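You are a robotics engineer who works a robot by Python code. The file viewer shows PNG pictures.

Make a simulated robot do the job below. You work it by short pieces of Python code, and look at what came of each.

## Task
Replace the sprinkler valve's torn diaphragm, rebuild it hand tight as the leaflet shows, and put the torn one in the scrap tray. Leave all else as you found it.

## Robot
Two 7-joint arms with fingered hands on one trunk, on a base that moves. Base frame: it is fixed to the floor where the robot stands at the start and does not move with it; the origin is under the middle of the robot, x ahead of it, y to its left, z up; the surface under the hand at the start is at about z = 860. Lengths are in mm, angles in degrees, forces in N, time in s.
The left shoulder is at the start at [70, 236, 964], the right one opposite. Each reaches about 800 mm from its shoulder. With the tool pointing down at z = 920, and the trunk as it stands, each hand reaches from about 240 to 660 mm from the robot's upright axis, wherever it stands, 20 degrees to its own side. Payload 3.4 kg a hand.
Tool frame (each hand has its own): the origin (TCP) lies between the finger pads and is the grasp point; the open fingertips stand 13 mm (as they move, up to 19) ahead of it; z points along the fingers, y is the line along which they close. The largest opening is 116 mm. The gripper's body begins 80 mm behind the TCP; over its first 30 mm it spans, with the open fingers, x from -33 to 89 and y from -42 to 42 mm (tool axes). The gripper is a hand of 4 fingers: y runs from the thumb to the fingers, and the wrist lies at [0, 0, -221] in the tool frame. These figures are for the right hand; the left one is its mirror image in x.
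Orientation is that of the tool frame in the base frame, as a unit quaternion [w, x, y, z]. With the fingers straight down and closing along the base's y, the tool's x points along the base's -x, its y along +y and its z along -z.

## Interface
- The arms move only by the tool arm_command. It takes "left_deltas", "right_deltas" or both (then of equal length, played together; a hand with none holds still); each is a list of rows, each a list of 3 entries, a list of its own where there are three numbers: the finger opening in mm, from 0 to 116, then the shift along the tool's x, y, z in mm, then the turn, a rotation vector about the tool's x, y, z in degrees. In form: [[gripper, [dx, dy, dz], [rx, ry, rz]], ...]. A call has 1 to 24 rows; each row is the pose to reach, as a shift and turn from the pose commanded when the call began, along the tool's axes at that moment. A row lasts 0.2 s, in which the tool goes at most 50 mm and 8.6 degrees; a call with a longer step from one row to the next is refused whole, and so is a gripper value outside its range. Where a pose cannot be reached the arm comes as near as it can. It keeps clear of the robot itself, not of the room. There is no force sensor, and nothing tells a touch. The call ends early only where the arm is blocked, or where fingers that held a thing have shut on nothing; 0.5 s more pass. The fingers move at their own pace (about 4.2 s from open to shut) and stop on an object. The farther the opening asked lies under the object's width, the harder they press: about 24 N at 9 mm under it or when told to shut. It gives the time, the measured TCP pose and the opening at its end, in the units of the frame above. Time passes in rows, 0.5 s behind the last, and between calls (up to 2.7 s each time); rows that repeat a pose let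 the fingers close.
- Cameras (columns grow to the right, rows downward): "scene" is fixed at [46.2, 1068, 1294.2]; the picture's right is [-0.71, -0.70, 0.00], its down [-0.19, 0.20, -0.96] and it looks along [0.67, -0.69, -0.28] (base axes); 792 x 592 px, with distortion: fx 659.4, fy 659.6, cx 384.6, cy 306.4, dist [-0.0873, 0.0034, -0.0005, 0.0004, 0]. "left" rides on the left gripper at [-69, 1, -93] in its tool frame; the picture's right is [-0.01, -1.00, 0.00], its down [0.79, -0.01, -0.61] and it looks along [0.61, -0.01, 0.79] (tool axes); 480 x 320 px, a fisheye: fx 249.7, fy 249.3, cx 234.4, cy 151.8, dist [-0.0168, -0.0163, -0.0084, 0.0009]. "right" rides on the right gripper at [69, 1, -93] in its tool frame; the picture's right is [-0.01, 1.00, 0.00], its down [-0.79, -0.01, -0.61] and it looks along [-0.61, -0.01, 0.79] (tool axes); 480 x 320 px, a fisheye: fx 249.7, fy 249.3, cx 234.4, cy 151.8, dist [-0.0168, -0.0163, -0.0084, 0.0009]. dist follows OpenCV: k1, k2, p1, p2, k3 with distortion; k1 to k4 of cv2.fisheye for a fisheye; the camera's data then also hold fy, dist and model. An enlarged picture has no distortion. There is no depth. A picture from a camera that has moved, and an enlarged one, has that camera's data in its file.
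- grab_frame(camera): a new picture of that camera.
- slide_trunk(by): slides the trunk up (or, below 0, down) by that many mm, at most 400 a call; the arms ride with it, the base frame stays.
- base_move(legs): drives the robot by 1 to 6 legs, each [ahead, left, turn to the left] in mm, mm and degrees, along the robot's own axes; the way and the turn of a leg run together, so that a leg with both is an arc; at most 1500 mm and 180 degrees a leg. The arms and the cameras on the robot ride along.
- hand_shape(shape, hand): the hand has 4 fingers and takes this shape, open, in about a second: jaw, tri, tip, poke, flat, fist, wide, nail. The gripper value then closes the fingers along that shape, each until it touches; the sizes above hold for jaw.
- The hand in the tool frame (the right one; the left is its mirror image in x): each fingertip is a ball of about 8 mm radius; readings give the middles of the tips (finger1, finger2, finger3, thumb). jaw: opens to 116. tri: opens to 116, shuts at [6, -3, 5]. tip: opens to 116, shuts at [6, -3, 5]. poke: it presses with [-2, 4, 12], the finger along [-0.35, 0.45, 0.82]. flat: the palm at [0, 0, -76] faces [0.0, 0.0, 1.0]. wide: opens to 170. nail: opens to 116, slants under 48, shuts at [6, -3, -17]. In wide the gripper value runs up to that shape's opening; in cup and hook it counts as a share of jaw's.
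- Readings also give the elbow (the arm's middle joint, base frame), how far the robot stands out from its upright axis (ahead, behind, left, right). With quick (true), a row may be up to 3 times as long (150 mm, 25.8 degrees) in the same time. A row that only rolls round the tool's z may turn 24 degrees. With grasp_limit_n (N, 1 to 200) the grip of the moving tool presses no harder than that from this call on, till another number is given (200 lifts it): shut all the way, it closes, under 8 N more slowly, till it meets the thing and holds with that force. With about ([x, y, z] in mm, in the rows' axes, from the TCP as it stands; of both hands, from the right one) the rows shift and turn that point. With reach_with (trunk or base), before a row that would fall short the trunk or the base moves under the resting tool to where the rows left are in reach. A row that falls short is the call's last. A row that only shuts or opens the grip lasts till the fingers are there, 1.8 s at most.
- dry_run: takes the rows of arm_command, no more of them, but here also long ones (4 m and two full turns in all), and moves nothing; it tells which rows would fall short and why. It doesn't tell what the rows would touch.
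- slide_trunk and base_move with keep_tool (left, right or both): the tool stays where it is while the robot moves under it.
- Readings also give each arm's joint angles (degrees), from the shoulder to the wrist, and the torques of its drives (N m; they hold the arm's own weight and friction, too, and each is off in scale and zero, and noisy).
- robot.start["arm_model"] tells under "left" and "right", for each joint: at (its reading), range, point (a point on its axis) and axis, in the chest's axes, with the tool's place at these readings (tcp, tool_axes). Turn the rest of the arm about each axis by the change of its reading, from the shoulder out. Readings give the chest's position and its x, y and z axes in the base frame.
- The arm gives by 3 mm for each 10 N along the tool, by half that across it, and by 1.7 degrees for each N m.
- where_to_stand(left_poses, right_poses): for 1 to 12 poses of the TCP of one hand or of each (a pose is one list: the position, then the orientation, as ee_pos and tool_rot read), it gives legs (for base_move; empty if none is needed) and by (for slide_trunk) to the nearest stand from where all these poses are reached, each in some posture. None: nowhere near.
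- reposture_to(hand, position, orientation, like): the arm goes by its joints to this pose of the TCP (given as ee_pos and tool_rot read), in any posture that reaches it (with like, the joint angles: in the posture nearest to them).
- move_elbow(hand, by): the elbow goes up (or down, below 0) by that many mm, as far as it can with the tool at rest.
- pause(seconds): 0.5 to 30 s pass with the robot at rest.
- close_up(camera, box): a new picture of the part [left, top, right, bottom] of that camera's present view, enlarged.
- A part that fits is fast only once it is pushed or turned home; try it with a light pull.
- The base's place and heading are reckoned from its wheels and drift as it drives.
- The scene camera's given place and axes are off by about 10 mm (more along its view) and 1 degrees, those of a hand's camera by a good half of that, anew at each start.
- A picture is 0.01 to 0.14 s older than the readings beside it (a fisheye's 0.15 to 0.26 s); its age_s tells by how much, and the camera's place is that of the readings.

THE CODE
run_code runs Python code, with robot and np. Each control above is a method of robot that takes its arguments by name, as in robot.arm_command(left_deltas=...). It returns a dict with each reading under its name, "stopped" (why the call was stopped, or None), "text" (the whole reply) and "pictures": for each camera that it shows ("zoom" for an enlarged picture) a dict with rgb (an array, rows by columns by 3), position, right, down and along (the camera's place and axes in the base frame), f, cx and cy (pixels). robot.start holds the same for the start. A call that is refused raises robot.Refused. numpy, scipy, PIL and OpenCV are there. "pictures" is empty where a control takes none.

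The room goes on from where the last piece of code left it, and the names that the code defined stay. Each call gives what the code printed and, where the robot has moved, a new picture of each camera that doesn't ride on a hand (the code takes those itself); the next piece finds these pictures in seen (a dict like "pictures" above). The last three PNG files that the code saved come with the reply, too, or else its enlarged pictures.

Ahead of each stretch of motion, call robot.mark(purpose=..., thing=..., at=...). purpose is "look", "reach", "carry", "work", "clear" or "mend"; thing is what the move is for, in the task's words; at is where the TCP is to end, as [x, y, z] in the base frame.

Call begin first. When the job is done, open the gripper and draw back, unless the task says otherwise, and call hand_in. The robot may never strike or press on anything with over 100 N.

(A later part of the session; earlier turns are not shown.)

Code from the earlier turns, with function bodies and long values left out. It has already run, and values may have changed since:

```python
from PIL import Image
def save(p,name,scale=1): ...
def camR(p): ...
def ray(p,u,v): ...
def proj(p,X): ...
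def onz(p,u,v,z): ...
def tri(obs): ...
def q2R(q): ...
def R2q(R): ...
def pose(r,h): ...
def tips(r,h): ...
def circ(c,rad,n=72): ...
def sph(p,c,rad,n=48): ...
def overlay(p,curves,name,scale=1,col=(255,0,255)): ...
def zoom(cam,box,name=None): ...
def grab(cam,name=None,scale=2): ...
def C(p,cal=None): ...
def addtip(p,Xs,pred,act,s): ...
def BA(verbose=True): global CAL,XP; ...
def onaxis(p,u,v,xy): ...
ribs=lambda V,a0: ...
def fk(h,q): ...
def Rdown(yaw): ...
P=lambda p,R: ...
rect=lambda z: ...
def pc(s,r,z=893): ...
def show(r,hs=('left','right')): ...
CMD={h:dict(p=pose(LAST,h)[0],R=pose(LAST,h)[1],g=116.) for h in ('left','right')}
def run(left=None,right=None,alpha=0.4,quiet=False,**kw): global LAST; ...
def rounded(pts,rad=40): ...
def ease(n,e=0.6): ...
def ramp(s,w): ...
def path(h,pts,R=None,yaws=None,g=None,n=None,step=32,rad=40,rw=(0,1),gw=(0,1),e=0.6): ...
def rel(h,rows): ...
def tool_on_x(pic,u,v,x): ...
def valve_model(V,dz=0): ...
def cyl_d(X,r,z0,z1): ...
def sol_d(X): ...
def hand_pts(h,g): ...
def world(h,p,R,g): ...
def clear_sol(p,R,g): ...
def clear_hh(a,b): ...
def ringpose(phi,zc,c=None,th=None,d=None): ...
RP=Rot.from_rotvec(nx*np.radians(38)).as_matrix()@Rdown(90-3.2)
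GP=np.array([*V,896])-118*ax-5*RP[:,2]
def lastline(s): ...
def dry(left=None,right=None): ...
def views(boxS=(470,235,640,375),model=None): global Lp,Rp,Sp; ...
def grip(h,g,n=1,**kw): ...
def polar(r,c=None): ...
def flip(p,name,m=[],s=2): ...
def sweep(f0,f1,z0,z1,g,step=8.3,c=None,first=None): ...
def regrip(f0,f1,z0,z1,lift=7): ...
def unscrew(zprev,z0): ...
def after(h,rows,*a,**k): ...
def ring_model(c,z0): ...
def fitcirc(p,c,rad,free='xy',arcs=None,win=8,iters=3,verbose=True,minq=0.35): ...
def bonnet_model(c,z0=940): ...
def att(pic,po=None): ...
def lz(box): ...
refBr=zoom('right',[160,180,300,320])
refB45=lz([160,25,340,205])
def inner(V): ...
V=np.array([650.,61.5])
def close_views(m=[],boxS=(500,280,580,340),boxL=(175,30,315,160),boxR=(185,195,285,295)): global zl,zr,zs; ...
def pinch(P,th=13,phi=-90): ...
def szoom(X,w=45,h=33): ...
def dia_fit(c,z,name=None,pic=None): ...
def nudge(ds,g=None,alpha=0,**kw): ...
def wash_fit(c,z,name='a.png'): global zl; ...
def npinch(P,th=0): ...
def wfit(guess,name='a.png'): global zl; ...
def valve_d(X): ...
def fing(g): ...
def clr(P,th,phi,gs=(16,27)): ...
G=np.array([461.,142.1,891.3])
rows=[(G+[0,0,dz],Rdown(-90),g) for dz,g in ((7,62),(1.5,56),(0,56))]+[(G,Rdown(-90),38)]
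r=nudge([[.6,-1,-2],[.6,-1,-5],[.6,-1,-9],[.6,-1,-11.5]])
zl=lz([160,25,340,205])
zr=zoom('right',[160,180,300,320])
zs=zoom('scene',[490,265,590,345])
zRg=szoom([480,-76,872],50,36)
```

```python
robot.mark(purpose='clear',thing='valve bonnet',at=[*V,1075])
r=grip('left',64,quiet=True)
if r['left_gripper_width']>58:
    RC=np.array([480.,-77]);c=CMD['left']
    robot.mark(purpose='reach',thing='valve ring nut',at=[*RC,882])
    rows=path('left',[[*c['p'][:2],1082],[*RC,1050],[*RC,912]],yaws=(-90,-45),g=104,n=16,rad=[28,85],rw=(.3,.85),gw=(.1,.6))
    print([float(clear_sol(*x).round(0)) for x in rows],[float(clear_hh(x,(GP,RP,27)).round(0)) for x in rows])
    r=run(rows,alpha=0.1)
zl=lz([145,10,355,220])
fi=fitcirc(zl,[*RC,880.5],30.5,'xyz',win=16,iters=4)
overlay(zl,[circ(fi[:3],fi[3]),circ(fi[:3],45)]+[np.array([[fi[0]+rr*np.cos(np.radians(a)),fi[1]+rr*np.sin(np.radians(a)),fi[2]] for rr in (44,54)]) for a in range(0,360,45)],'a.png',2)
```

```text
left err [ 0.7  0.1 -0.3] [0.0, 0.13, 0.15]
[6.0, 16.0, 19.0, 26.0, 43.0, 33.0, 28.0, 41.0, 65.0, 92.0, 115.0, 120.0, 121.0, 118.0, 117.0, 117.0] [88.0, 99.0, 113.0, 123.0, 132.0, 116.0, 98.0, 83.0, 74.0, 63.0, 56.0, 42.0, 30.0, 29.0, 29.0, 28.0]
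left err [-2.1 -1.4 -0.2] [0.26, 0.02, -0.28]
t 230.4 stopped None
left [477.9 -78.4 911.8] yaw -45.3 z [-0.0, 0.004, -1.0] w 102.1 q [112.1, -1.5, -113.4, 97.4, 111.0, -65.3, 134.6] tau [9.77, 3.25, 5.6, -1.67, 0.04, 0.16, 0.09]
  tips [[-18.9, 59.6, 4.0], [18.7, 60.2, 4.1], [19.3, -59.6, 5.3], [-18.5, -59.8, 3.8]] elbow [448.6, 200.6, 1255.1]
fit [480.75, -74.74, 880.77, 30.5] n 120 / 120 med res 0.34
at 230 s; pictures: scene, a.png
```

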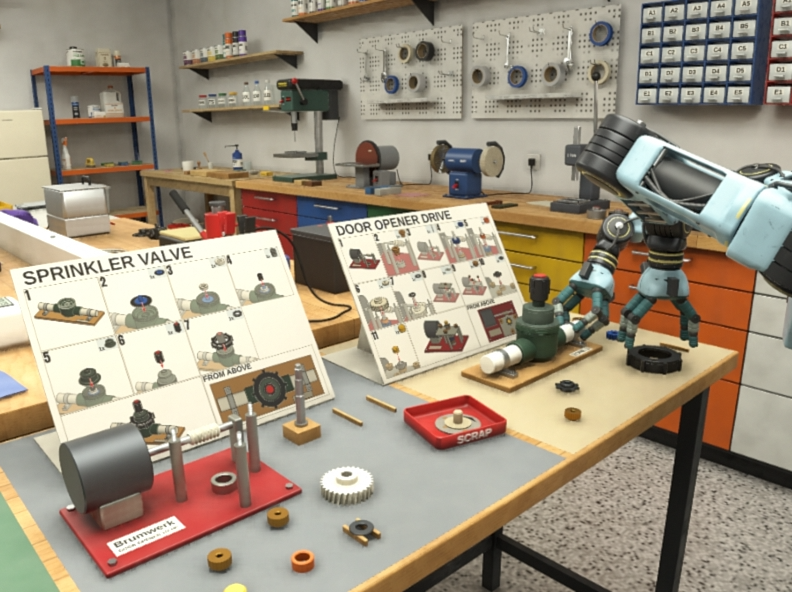

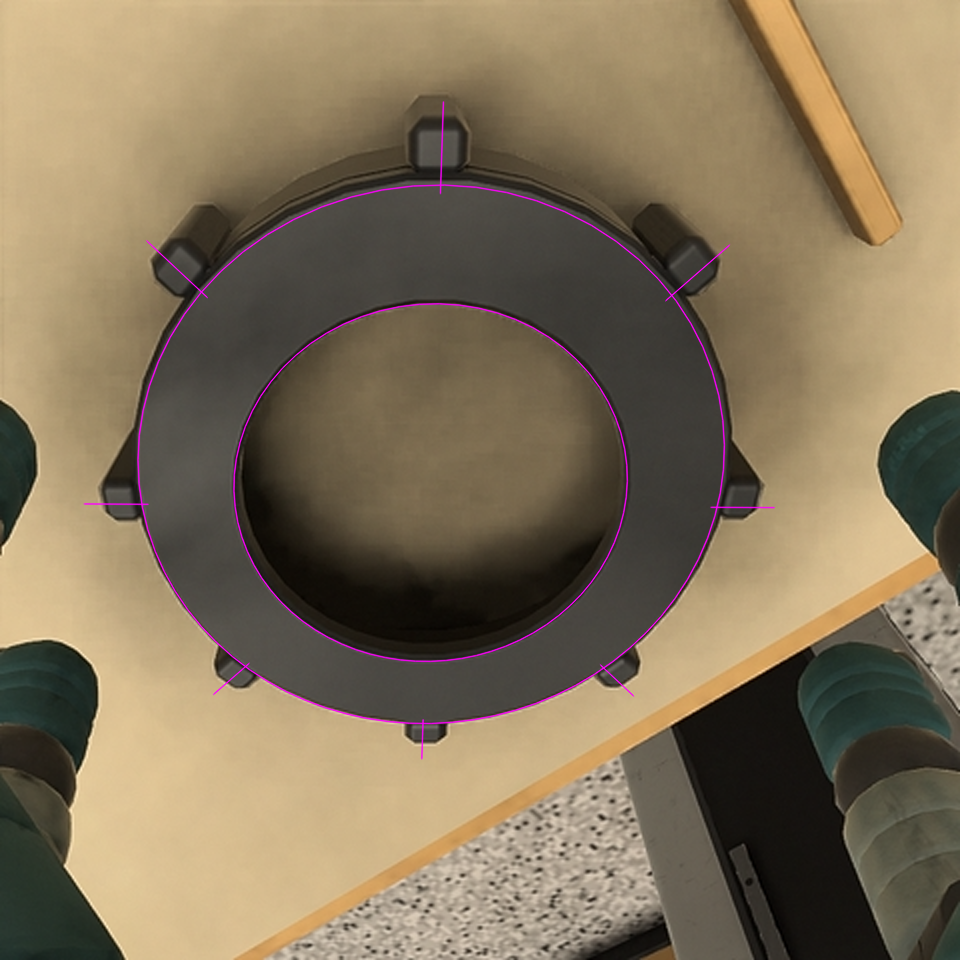

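```python
G=np.array([481.1,-75.1,881.5]);R45=Rdown(-45)
rows=[(G+[0,0,dz],R45,g) for dz,g in ((19,102),(8,100),(2,98),(0,98))]+[(G,R45,74)]
r=run(rows,alpha=0)
zl=lz([135,5,365,235])
fi=fitcirc(zl,[*G[:2],880.8],30.5,'xyz',win=10,iters=4);print(fi[:3]-G)
overlay(zl,[circ(fi[:3],fi[3]),circ(fi[:3],45)],'a.png',2);save(szoom([480,-76,880],50,36),'c.png');refRg=zl
```

```text
left err [-0.7  0.6 -0.6] [0.26, 0.02, -0.28]
t 233.0 stopped None
left [480.4 -74.5 880.9] yaw -45.3 z [-0.0, 0.004, -1.0] w 79.3 q [109.7, -3.0, -117.0, 96.5, 108.8, -61.7, 134.8] tau [10.07, 2.75, 5.74, -1.82, 0.15, 0.05, 0.08]
  tips [[-18.6, 47.2, 4.6], [18.6, 47.2, 5.1], [19.2, -46.8, 5.2], [-18.9, -46.4, 5.0]] elbow [449.3, 197.5, 1245.1]
fit [480.07, -73.34, 881.69, 30.5] n 116 / 120 med res 0.33
[-1.   1.8  0.2]
at 233 s; pictures: scene, a.png, c.png
```

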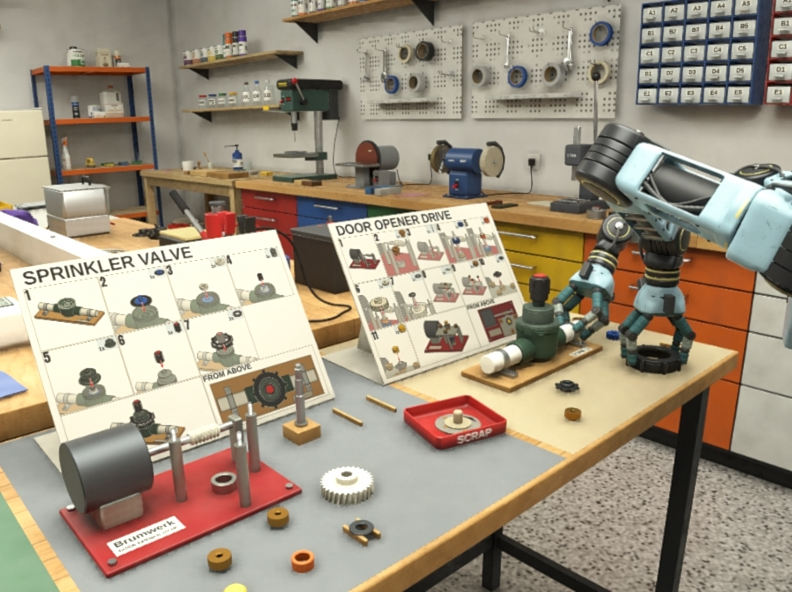

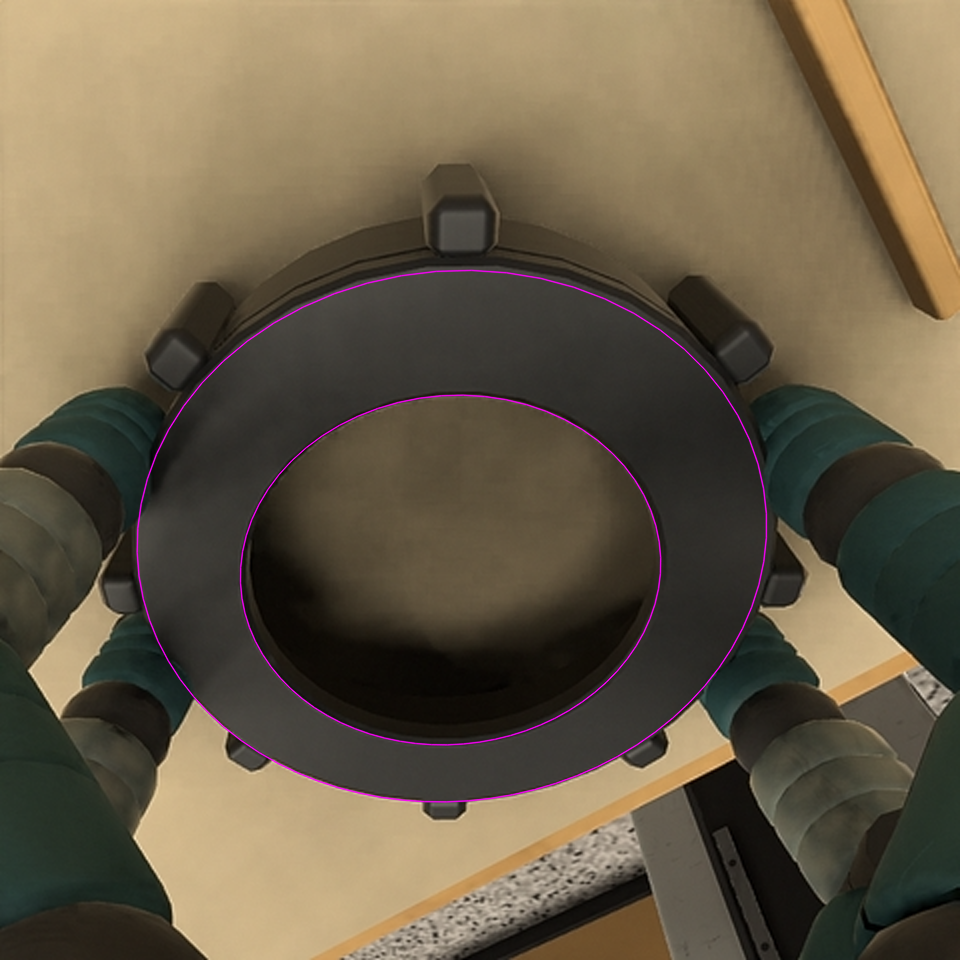

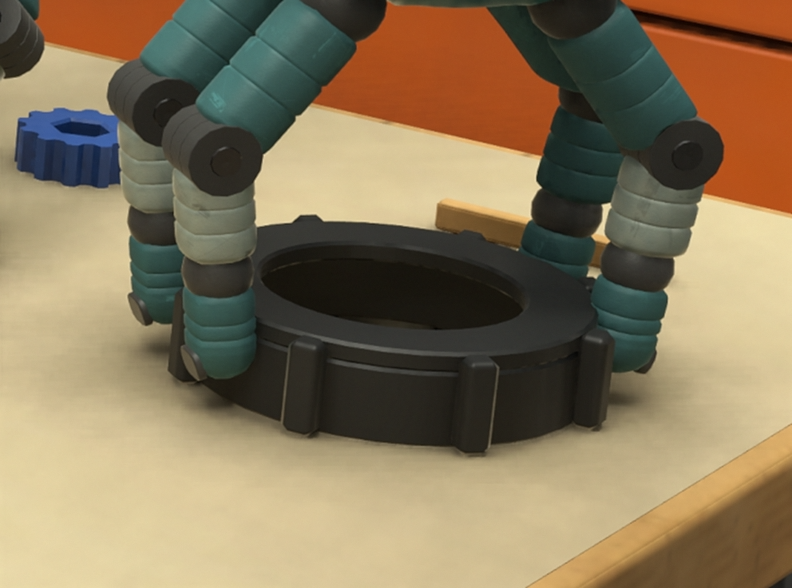

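```python
V=np.array([650.,61.8])
robot.mark(purpose='carry',thing='valve ring nut onto the body',at=[*V,959])
rows=path('left',[[*G[:2],1065],[*V,1092],[*V,982]],yaws=(-45,15),n=19,rad=[80,26],rw=(.25,.8))
dry(rows);print(np.array([x[0] for x in rows[8:]]))
r=run(rows,alpha=0.1)
def ringviews():
    global zl,zr,zs
    zl=lz([135,5,365,235]);zr=zoom('right',[160,180,300,320]);zs=zoom('scene',[490,265,590,345])
    save(zl,'a.png',2);flip(zr,'b.png');save(zs,'c.png')
ringviews()
```

```text
['every row is in reach']
[[ 530.1  -35.4 1071.8]
 [ 555.8  -14.5 1076.9]
 [ 581.5    6.3 1081. ]
 [ 606.4   26.4 1085. ]
 [ 630.    45.6 1088.8]
 [ 648.5   60.6 1077.8]
 [ 650.    61.8 1052.1]
 [ 650.    61.8 1029.2]
 [ 650.    61.8 1009.7]
 [ 650.    61.8  994. ]
 [ 650.    61.8  982. ]]
left err [-1.2  0.5 -1.7] [0.34, 0.04, -0.18]
t 237.4 stopped None
left [648.8  62.3 980.3] yaw 14.8 z [-0.001, 0.006, -1.0] w 80.1 q [115.3, 14.5, -119.7, 76.2, 119.8, -75.9, 156.6] tau [12.64, 1.81, 5.53, -2.6, 0.09, 0.14, 0.05]
  tips [[-18.6, 47.2, 4.6], [18.6, 47.2, 5.1], [19.2, -46.8, 5.2], [-19.3, -47.1, 4.9]] elbow [442.6, 280.3, 1262.5]
at 237 s; pictures: scene, a.png, b.png, c.png
```

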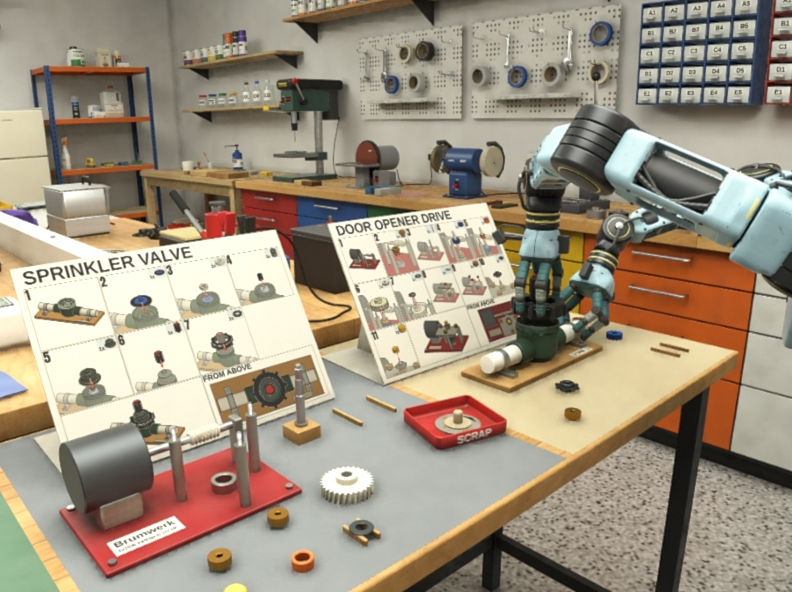

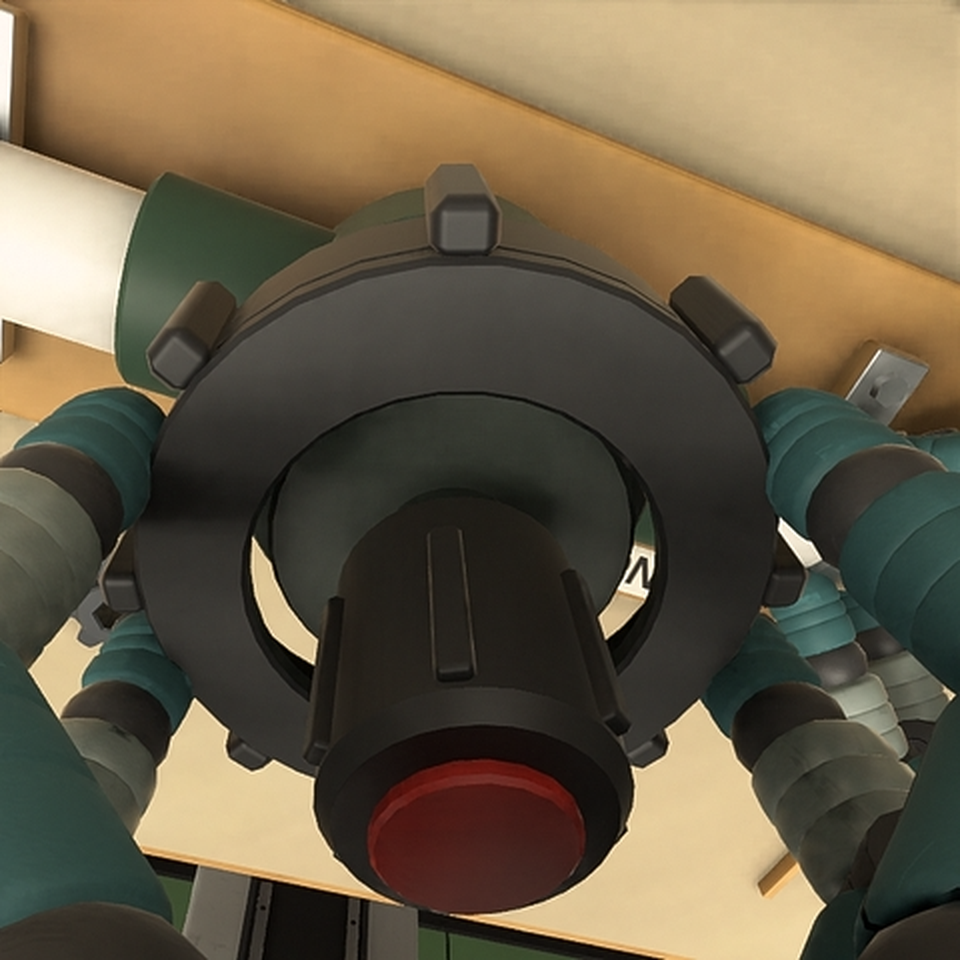

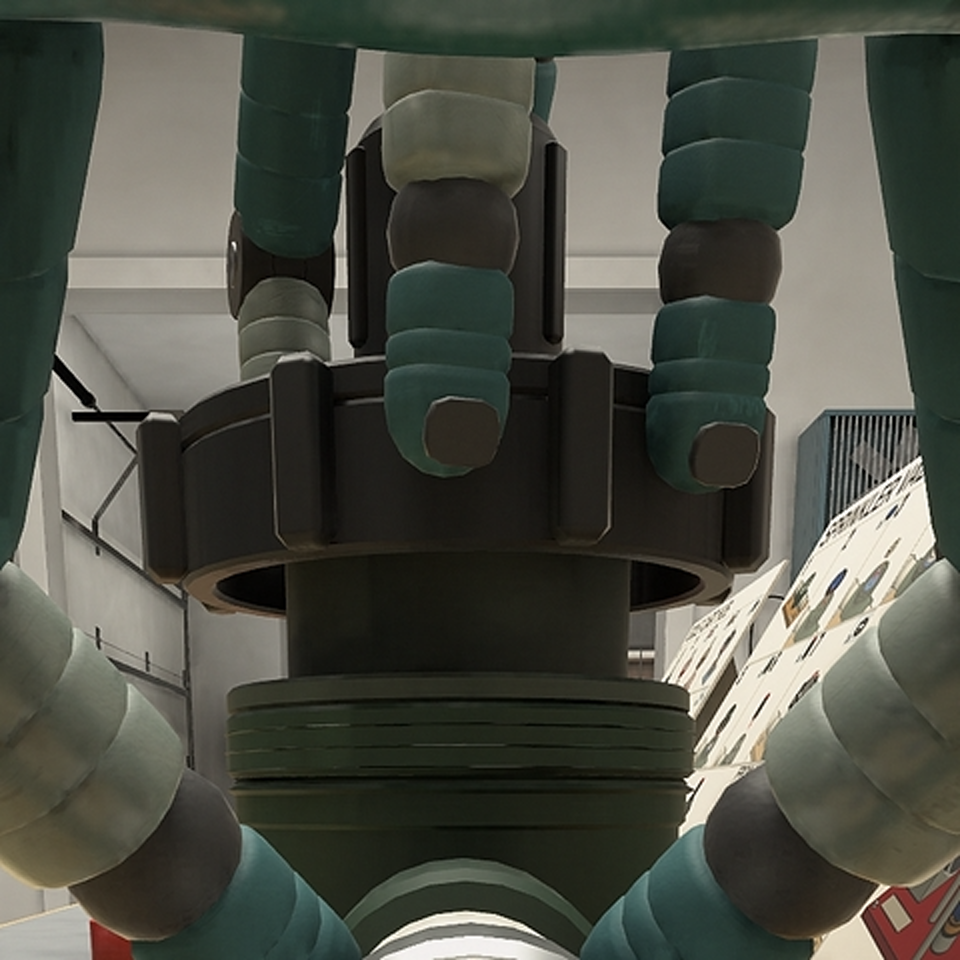

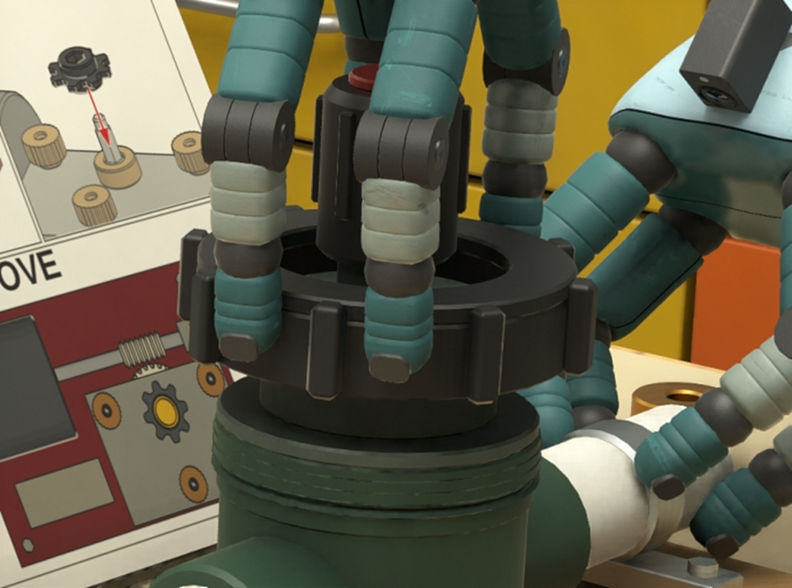

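```python
r=nudge([[.4,.2,-6],[.4,.2,-11],[.4,.2,-15],[.4,.2,-19],[.4,.2,-22],[.4,.2,-23.7]])
ringviews()
```

```text
left err [ 0.6 -0.2 -1. ] [0.31, 0.04, -0.16]
t 239.3 stopped None
left [650.9  61.8 957.1] yaw 14.8 z [-0.001, 0.006, -1.0] w 80.1 q [113.9, 13.8, -121.7, 76.8, 119.4, -72.7, 156.8] tau [12.53, 1.66, 5.17, -2.34, 0.17, -0.17, 0.07]
  tips [[-18.6, 47.2, 4.6], [18.6, 47.2, 5.1], [19.2, -47.7, 5.3], [-19.3, -47.1, 4.9]] elbow [445.6, 278.5, 1257.2]
at 239 s; pictures: scene, a.png, b.png, c.png
```

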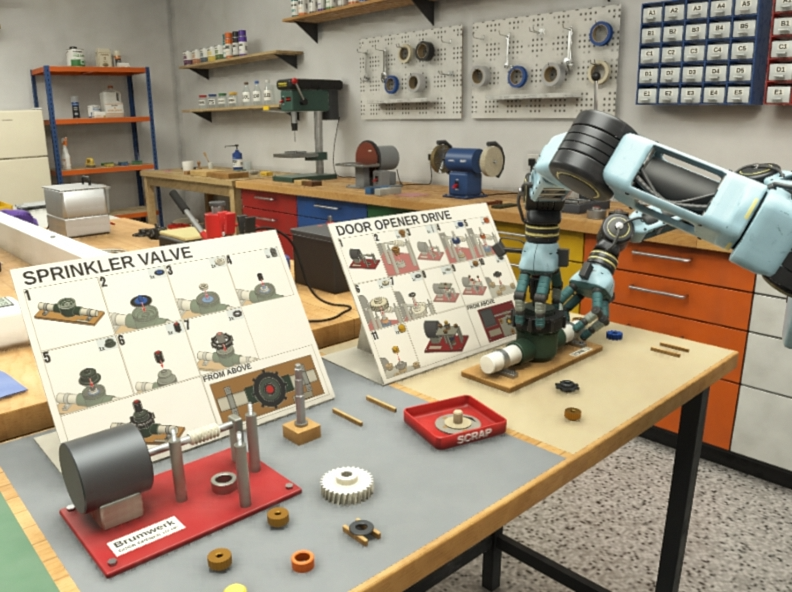

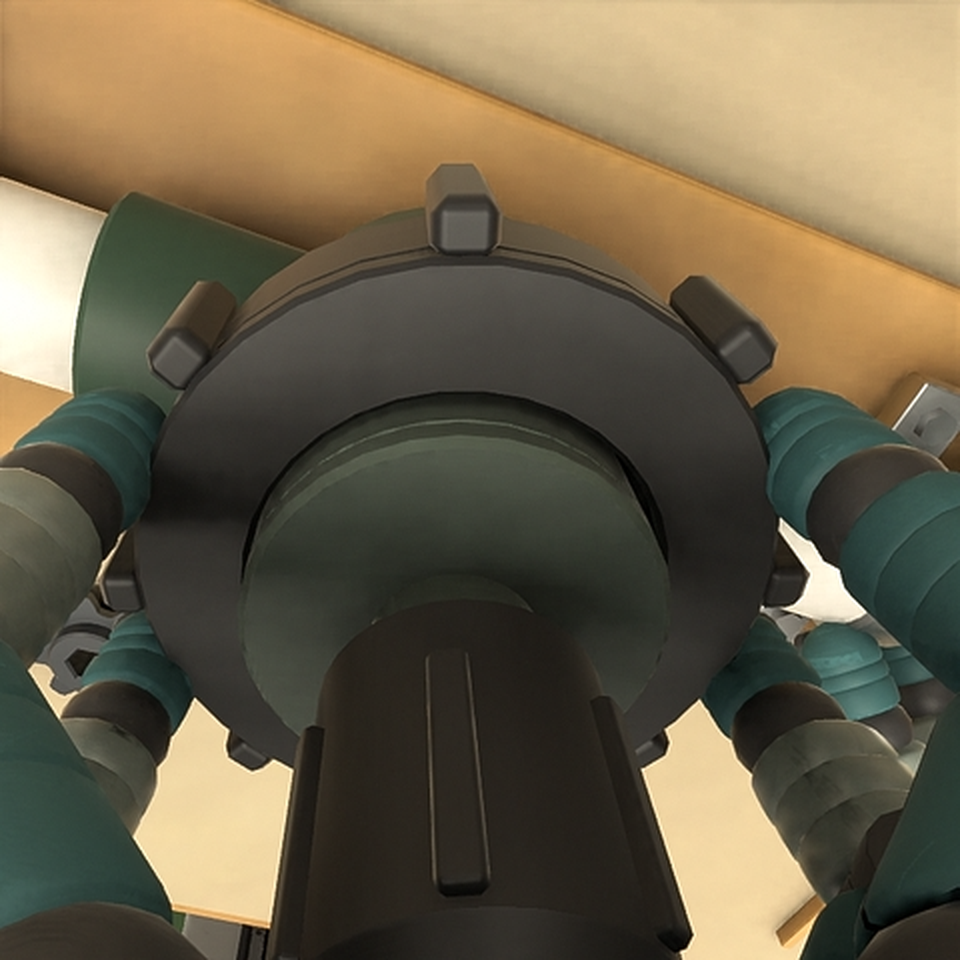

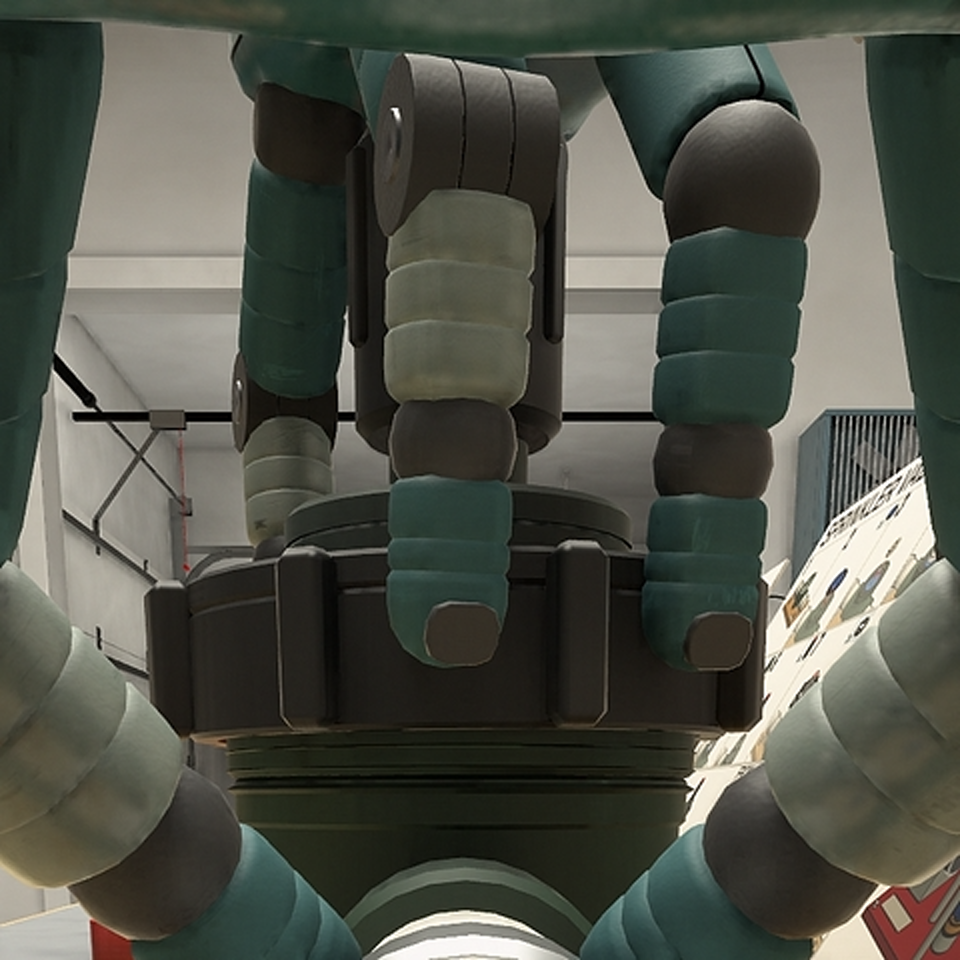

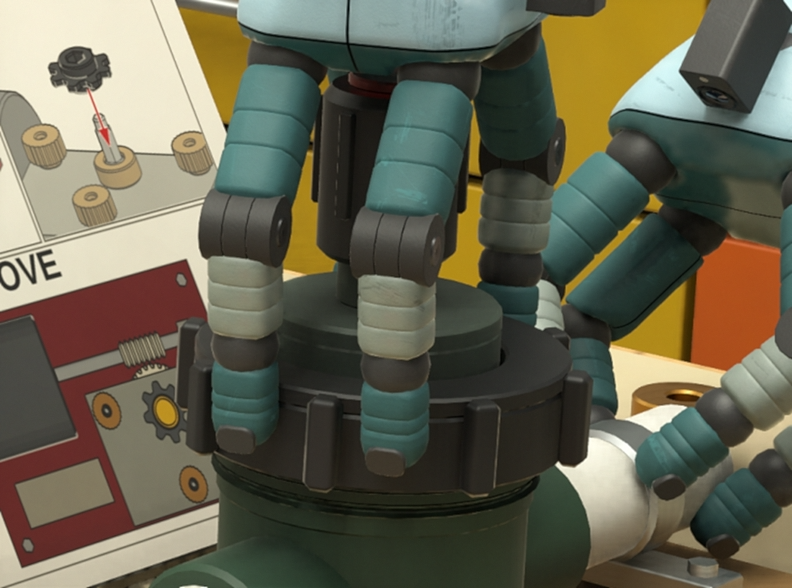

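```python
c=CMD['left'];q=c['p'][:2]+[.4,0];print(c['p'])
robot.mark(purpose='work',thing='screw on the valve ring nut',at=[*q,956])
rows=[(np.array([*q,957.0]),c['R'],70)]
rows=after('left',rows,[[*q,956.0]],yaws=(15,-135),n=12,e=0)
r=run(rows,alpha=0,quick=True);polar(r)
ringviews()
```

```text
[650.3  62.  958.1]
left err [-0.6 -0.8 -1.3] [0.09, -0.21, -0.44]
t 242.5 stopped None
left [650.1  61.3 954.7] yaw -135.4 z [0.004, 0.002, -1.0] w 78.9 q [104.2, 18.2, -107.5, 77.2, 105.8, -80.6, 10.5] tau [14.64, 3.07, 6.6, -3.55, -0.95, 0.03, 0.01]
  tips [[-18.6, 47.2, 4.6], [19.4, 46.6, 5.8], [18.3, -47.2, 4.8], [-19.7, -46.4, 5.4]] elbow [452.4, 293.4, 1220.7]
tips r/az/z [[51.2, 293.0, 950.1], [50.8, 336.7, 949.0], [50.1, 113.5, 949.9], [50.1, 158.0, 949.2]]
at 243 s; pictures: scene, a.png, b.png, c.png
```

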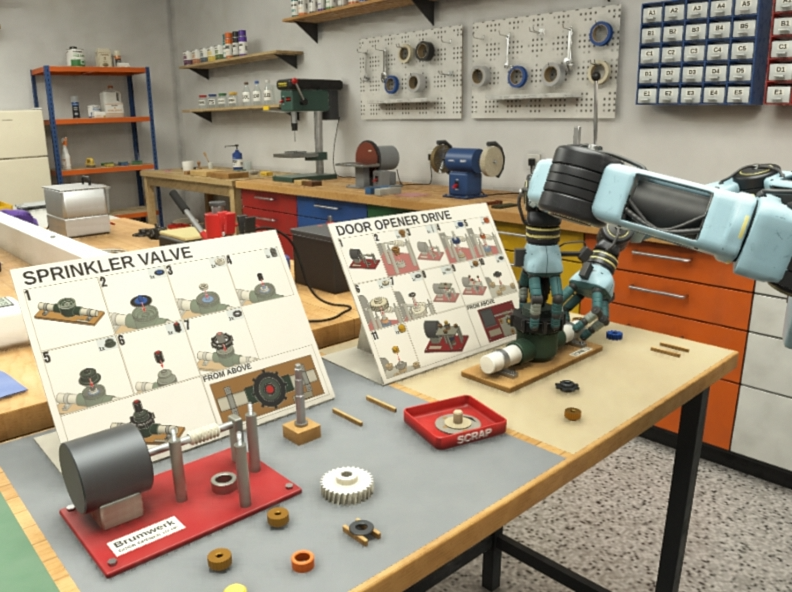

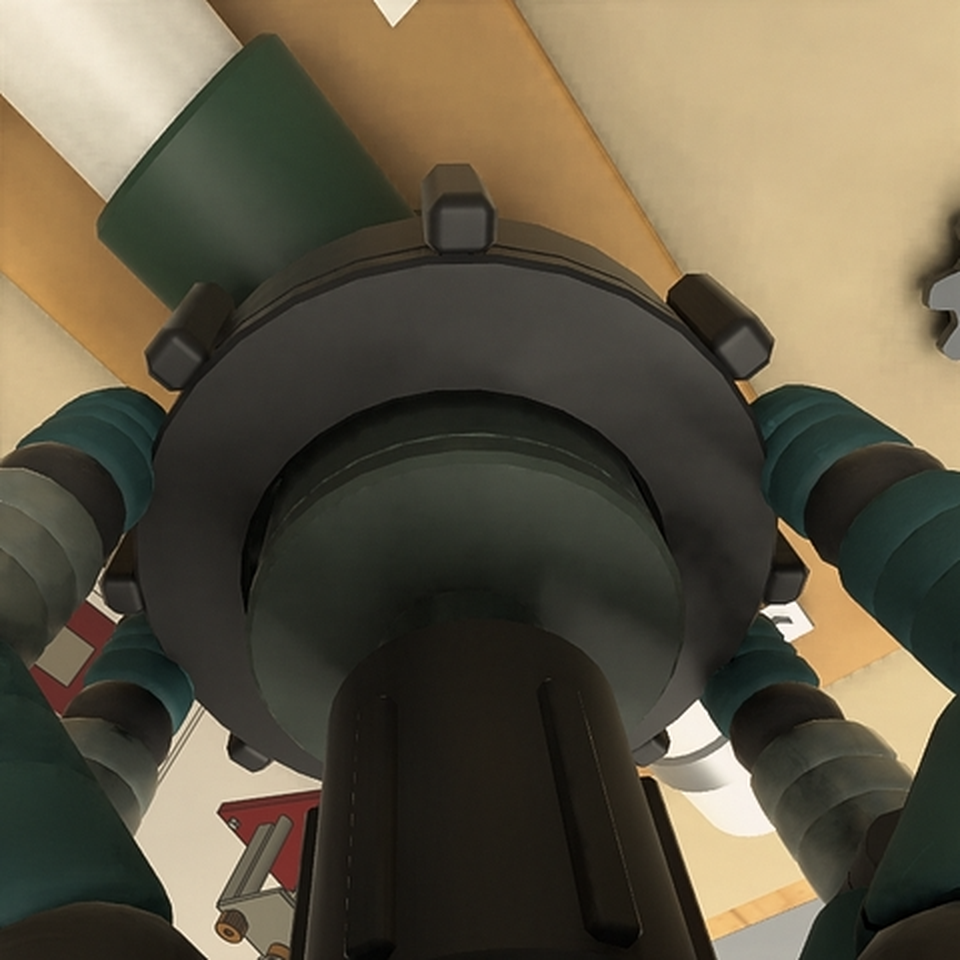

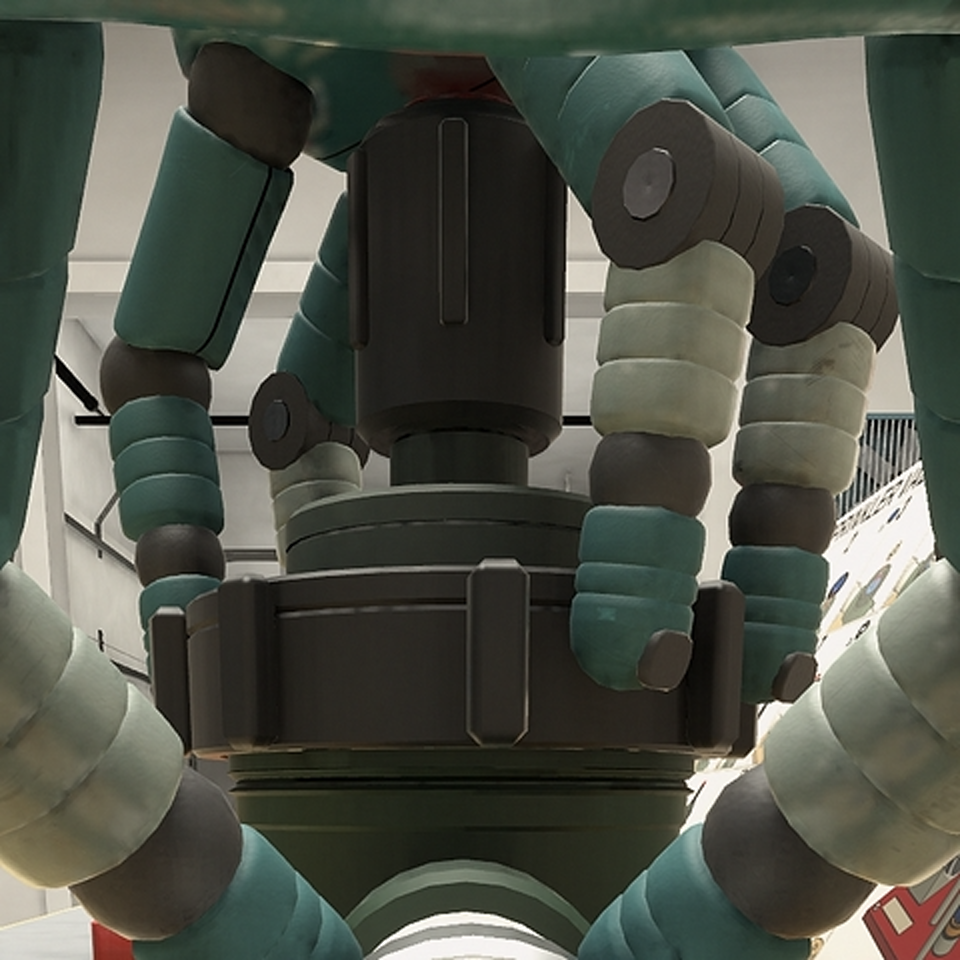

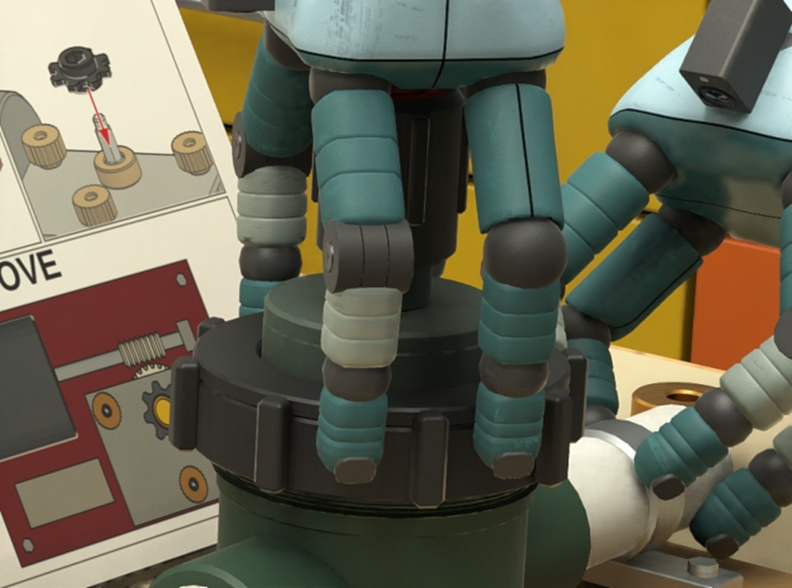

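```python
c=CMD['left']
r=run(path('left',[[*c['p'][:2],957]],yaws=(-135,-185.5),n=6,e=0),alpha=0,quiet=True)
V=np.array([650.2,61.7])
c=CMD['left'];n=10;rows=[(c['p'],c['R'],112)]
for t in np.arange(1,n+1)/n:
    u=min(1,t/0.85)
    rows.append((*ringpose(174.5+(242-174.5)*t,952+(945-952)*t+9*min(1,5*t,3*(1-t)),th=25*u,d=14*u),112))
print([float(clear_sol(*x).round(1)) for x in rows])
rows.append((*rows[-1][:2],58))
robot.mark(purpose='reach',thing='valve ring nut',at=rows[-1][0].tolist())
r=run(rows,alpha=0);polar(r)
views();flip(zoom('right',[160,180,300,320]),'b.png')
```

```text
left err [-2.3 -0.4 -1.9] [-0.11, 0.01, 0.11]
[2.5, 6.1, 9.3, 8.6, 8.4, 8.7, 9.8, 11.1, 12.3, 12.5, 9.9]
left err [ 0.7 -0.3 -0.2] [-0.13, 0.15, -0.14]
t 250.1 stopped None
left [643.3  47.2 949.3] yaw -118.1 z [0.197, 0.371, -0.908] w 69.7 q [107.5, 3.3, -114.3, 77.5, 93.9, -88.6, 42.1] tau [14.05, 2.83, 5.21, -2.88, -0.65, -1.0, 0.04]
  tips [[-19.3, 38.7, 4.9], [18.6, 50.1, 5.1], [19.1, -50.0, 4.4], [-19.0, -39.2, 3.1]] elbow [456.8, 225.8, 1232.2]
tips r/az/z [[50.5, 293.2, 936.7], [50.9, 335.2, 952.4], [49.3, 148.2, 953.4], [50.0, 191.6, 938.6]]
at 250 s; pictures: scene, a.png, c.png, b.png
```

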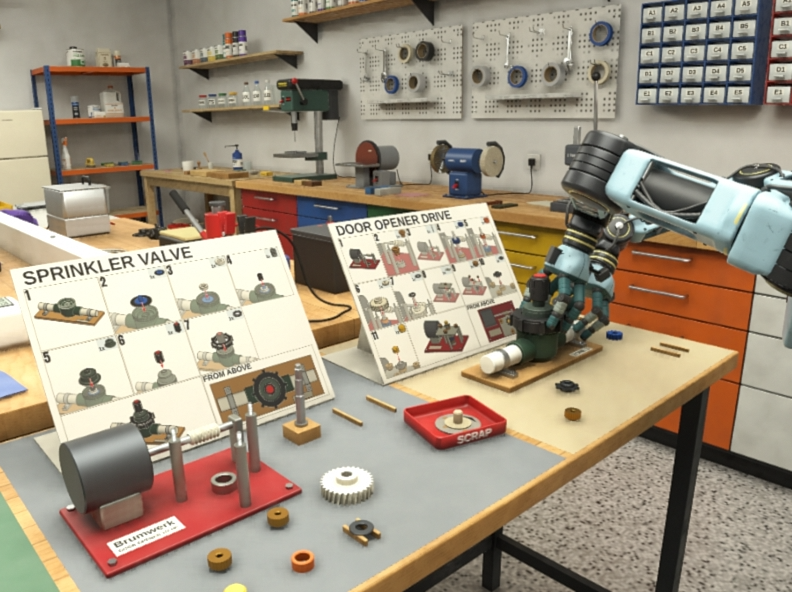

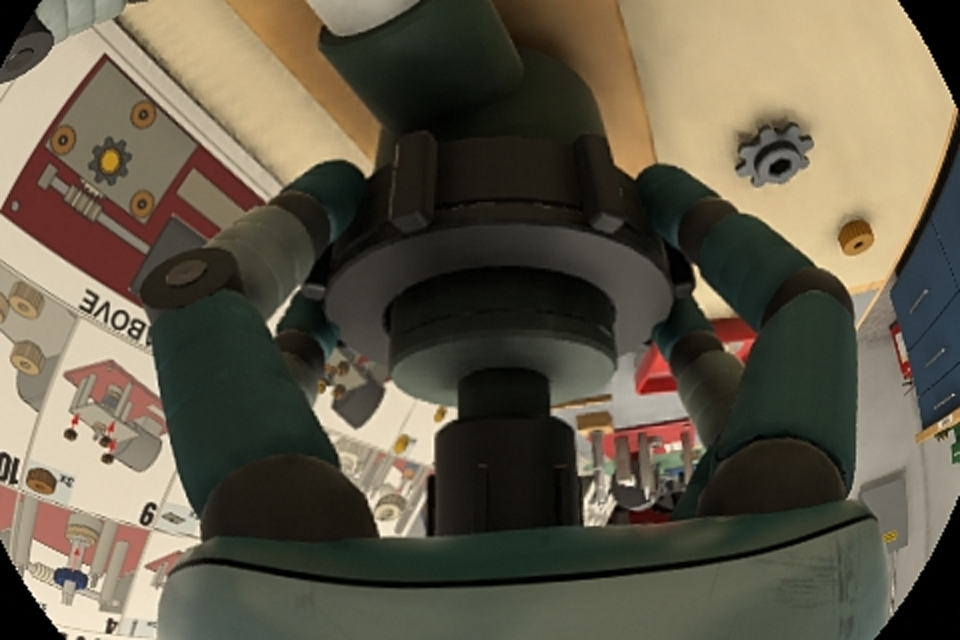

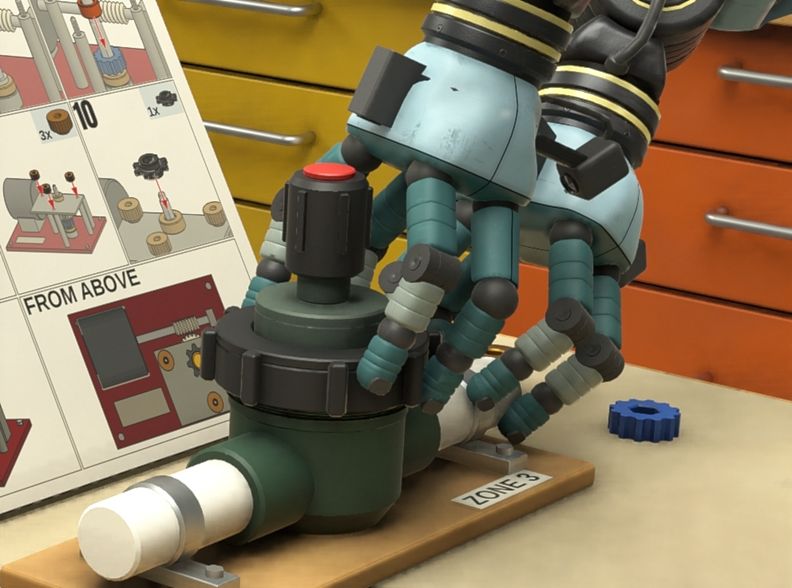

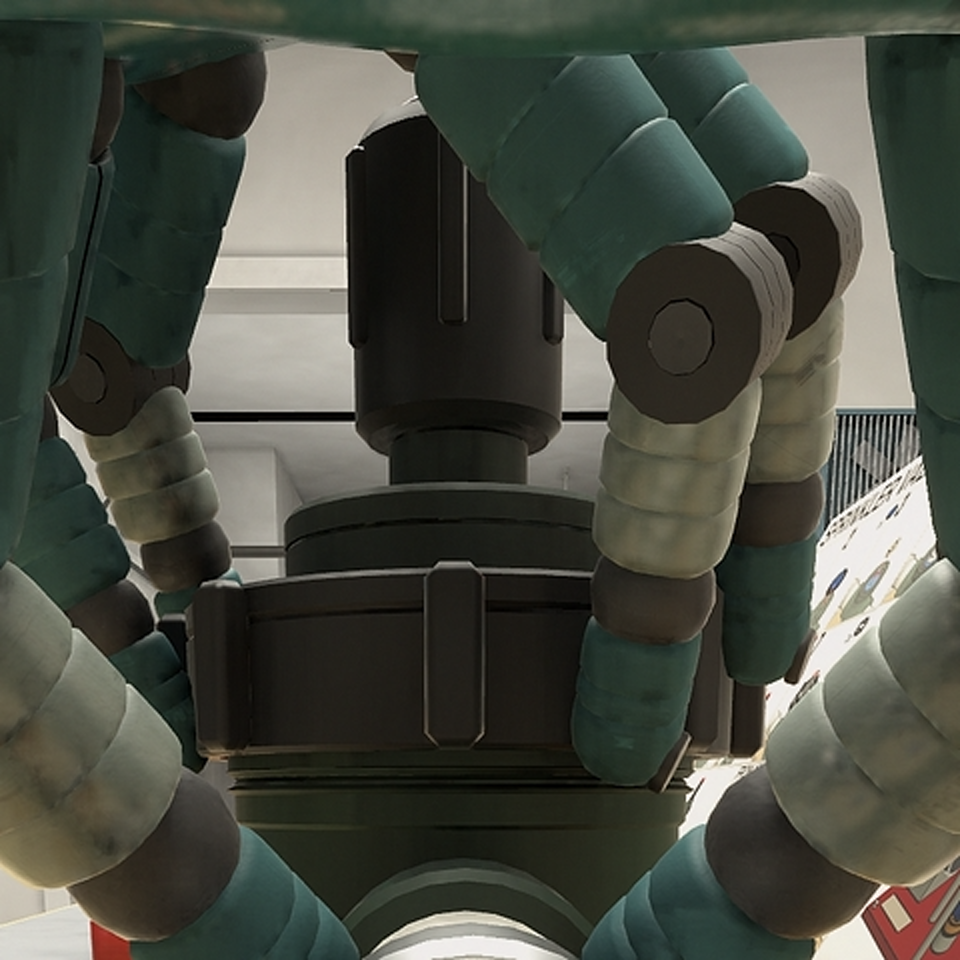

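```python
def tighten(z0,f0=242,f1=62):
    rows=sweep(f0,f1,z0,z0-(f0-f1)/120,58)
    txt=robot.dry_run(left_deltas=rel('left',rows))['text']
    if 'every row' not in txt: print(txt);return None
    robot.mark(purpose='work',thing='screw on the valve ring nut',at=rows[-1][0].tolist())
    r=run(rows,alpha=0);polar(r);return r
def back(z,f0=62,f1=242):
    robot.mark(purpose='reach',thing='valve ring nut',at=ringpose(f1,z)[0].tolist())
    r=regrip(f0,f1,z,z,lift=5);polar(r);print(r['left_gripper_width']);return not r['stopped'] and 64<r['left_gripper_width']<76
r=tighten(945)
if r and not r['stopped'] and back(943.5): r=tighten(943.5)
views();flip(zoom('right',[160,180,300,320]),'b.png')
```

```text
left err [ 0.3 -1.1 -2. ] [0.26, -0.02, 0.25]
t 255.3 stopped None
left [658.1  74.8 946. ] yaw 62.2 z [-0.197, -0.37, -0.908] w 69.7 q [94.6, 26.6, -99.7, 67.5, 121.0, -79.7, -170.8] tau [15.91, 1.36, 7.67, -1.09, 0.68, 0.39, 0.11]
  tips [[-19.3, 38.7, 4.9], [18.6, 50.1, 5.1], [19.1, -50.0, 4.4], [-19.0, -39.2, 3.1]] elbow [445.1, 330.5, 1175.9]
tips r/az/z [[48.8, 113.1, 933.5], [49.3, 156.6, 949.3], [51.0, 327.8, 949.9], [50.8, 10.2, 935.2]]
left err [-0.8  0.2 -0.8] [-0.08, -0.05, -0.43]
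tips r/az/z [[50.6, 293.5, 934.7], [49.4, 334.7, 950.5], [50.8, 148.3, 951.2], [51.3, 190.5, 936.3]]
69.8
left err [ 0.4  0.7 -0.2] [0.03, 0.18, -0.29]
t 267.8 stopped None
left [658.2  76.6 946.3] yaw 61.7 z [-0.203, -0.372, -0.906] w 69.9 q [93.3, 26.3, -98.6, 66.6, 120.4, -80.2, -171.6] tau [12.86, 0.71, 5.01, -0.65, -0.04, 0.03, 0.02]
  tips [[-18.8, 40.5, 5.1], [19.3, 51.0, 5.4], [19.1, -50.0, 4.4], [-19.0, -39.2, 3.1]] elbow [446.8, 331.0, 1176.6]
tips r/az/z [[51.5, 113.6, 933.8], [51.1, 154.9, 949.7], [50.0, 329.1, 950.3], [51.1, 11.7, 935.3]]
at 268 s; pictures: scene, a.png, c.png, b.png
```

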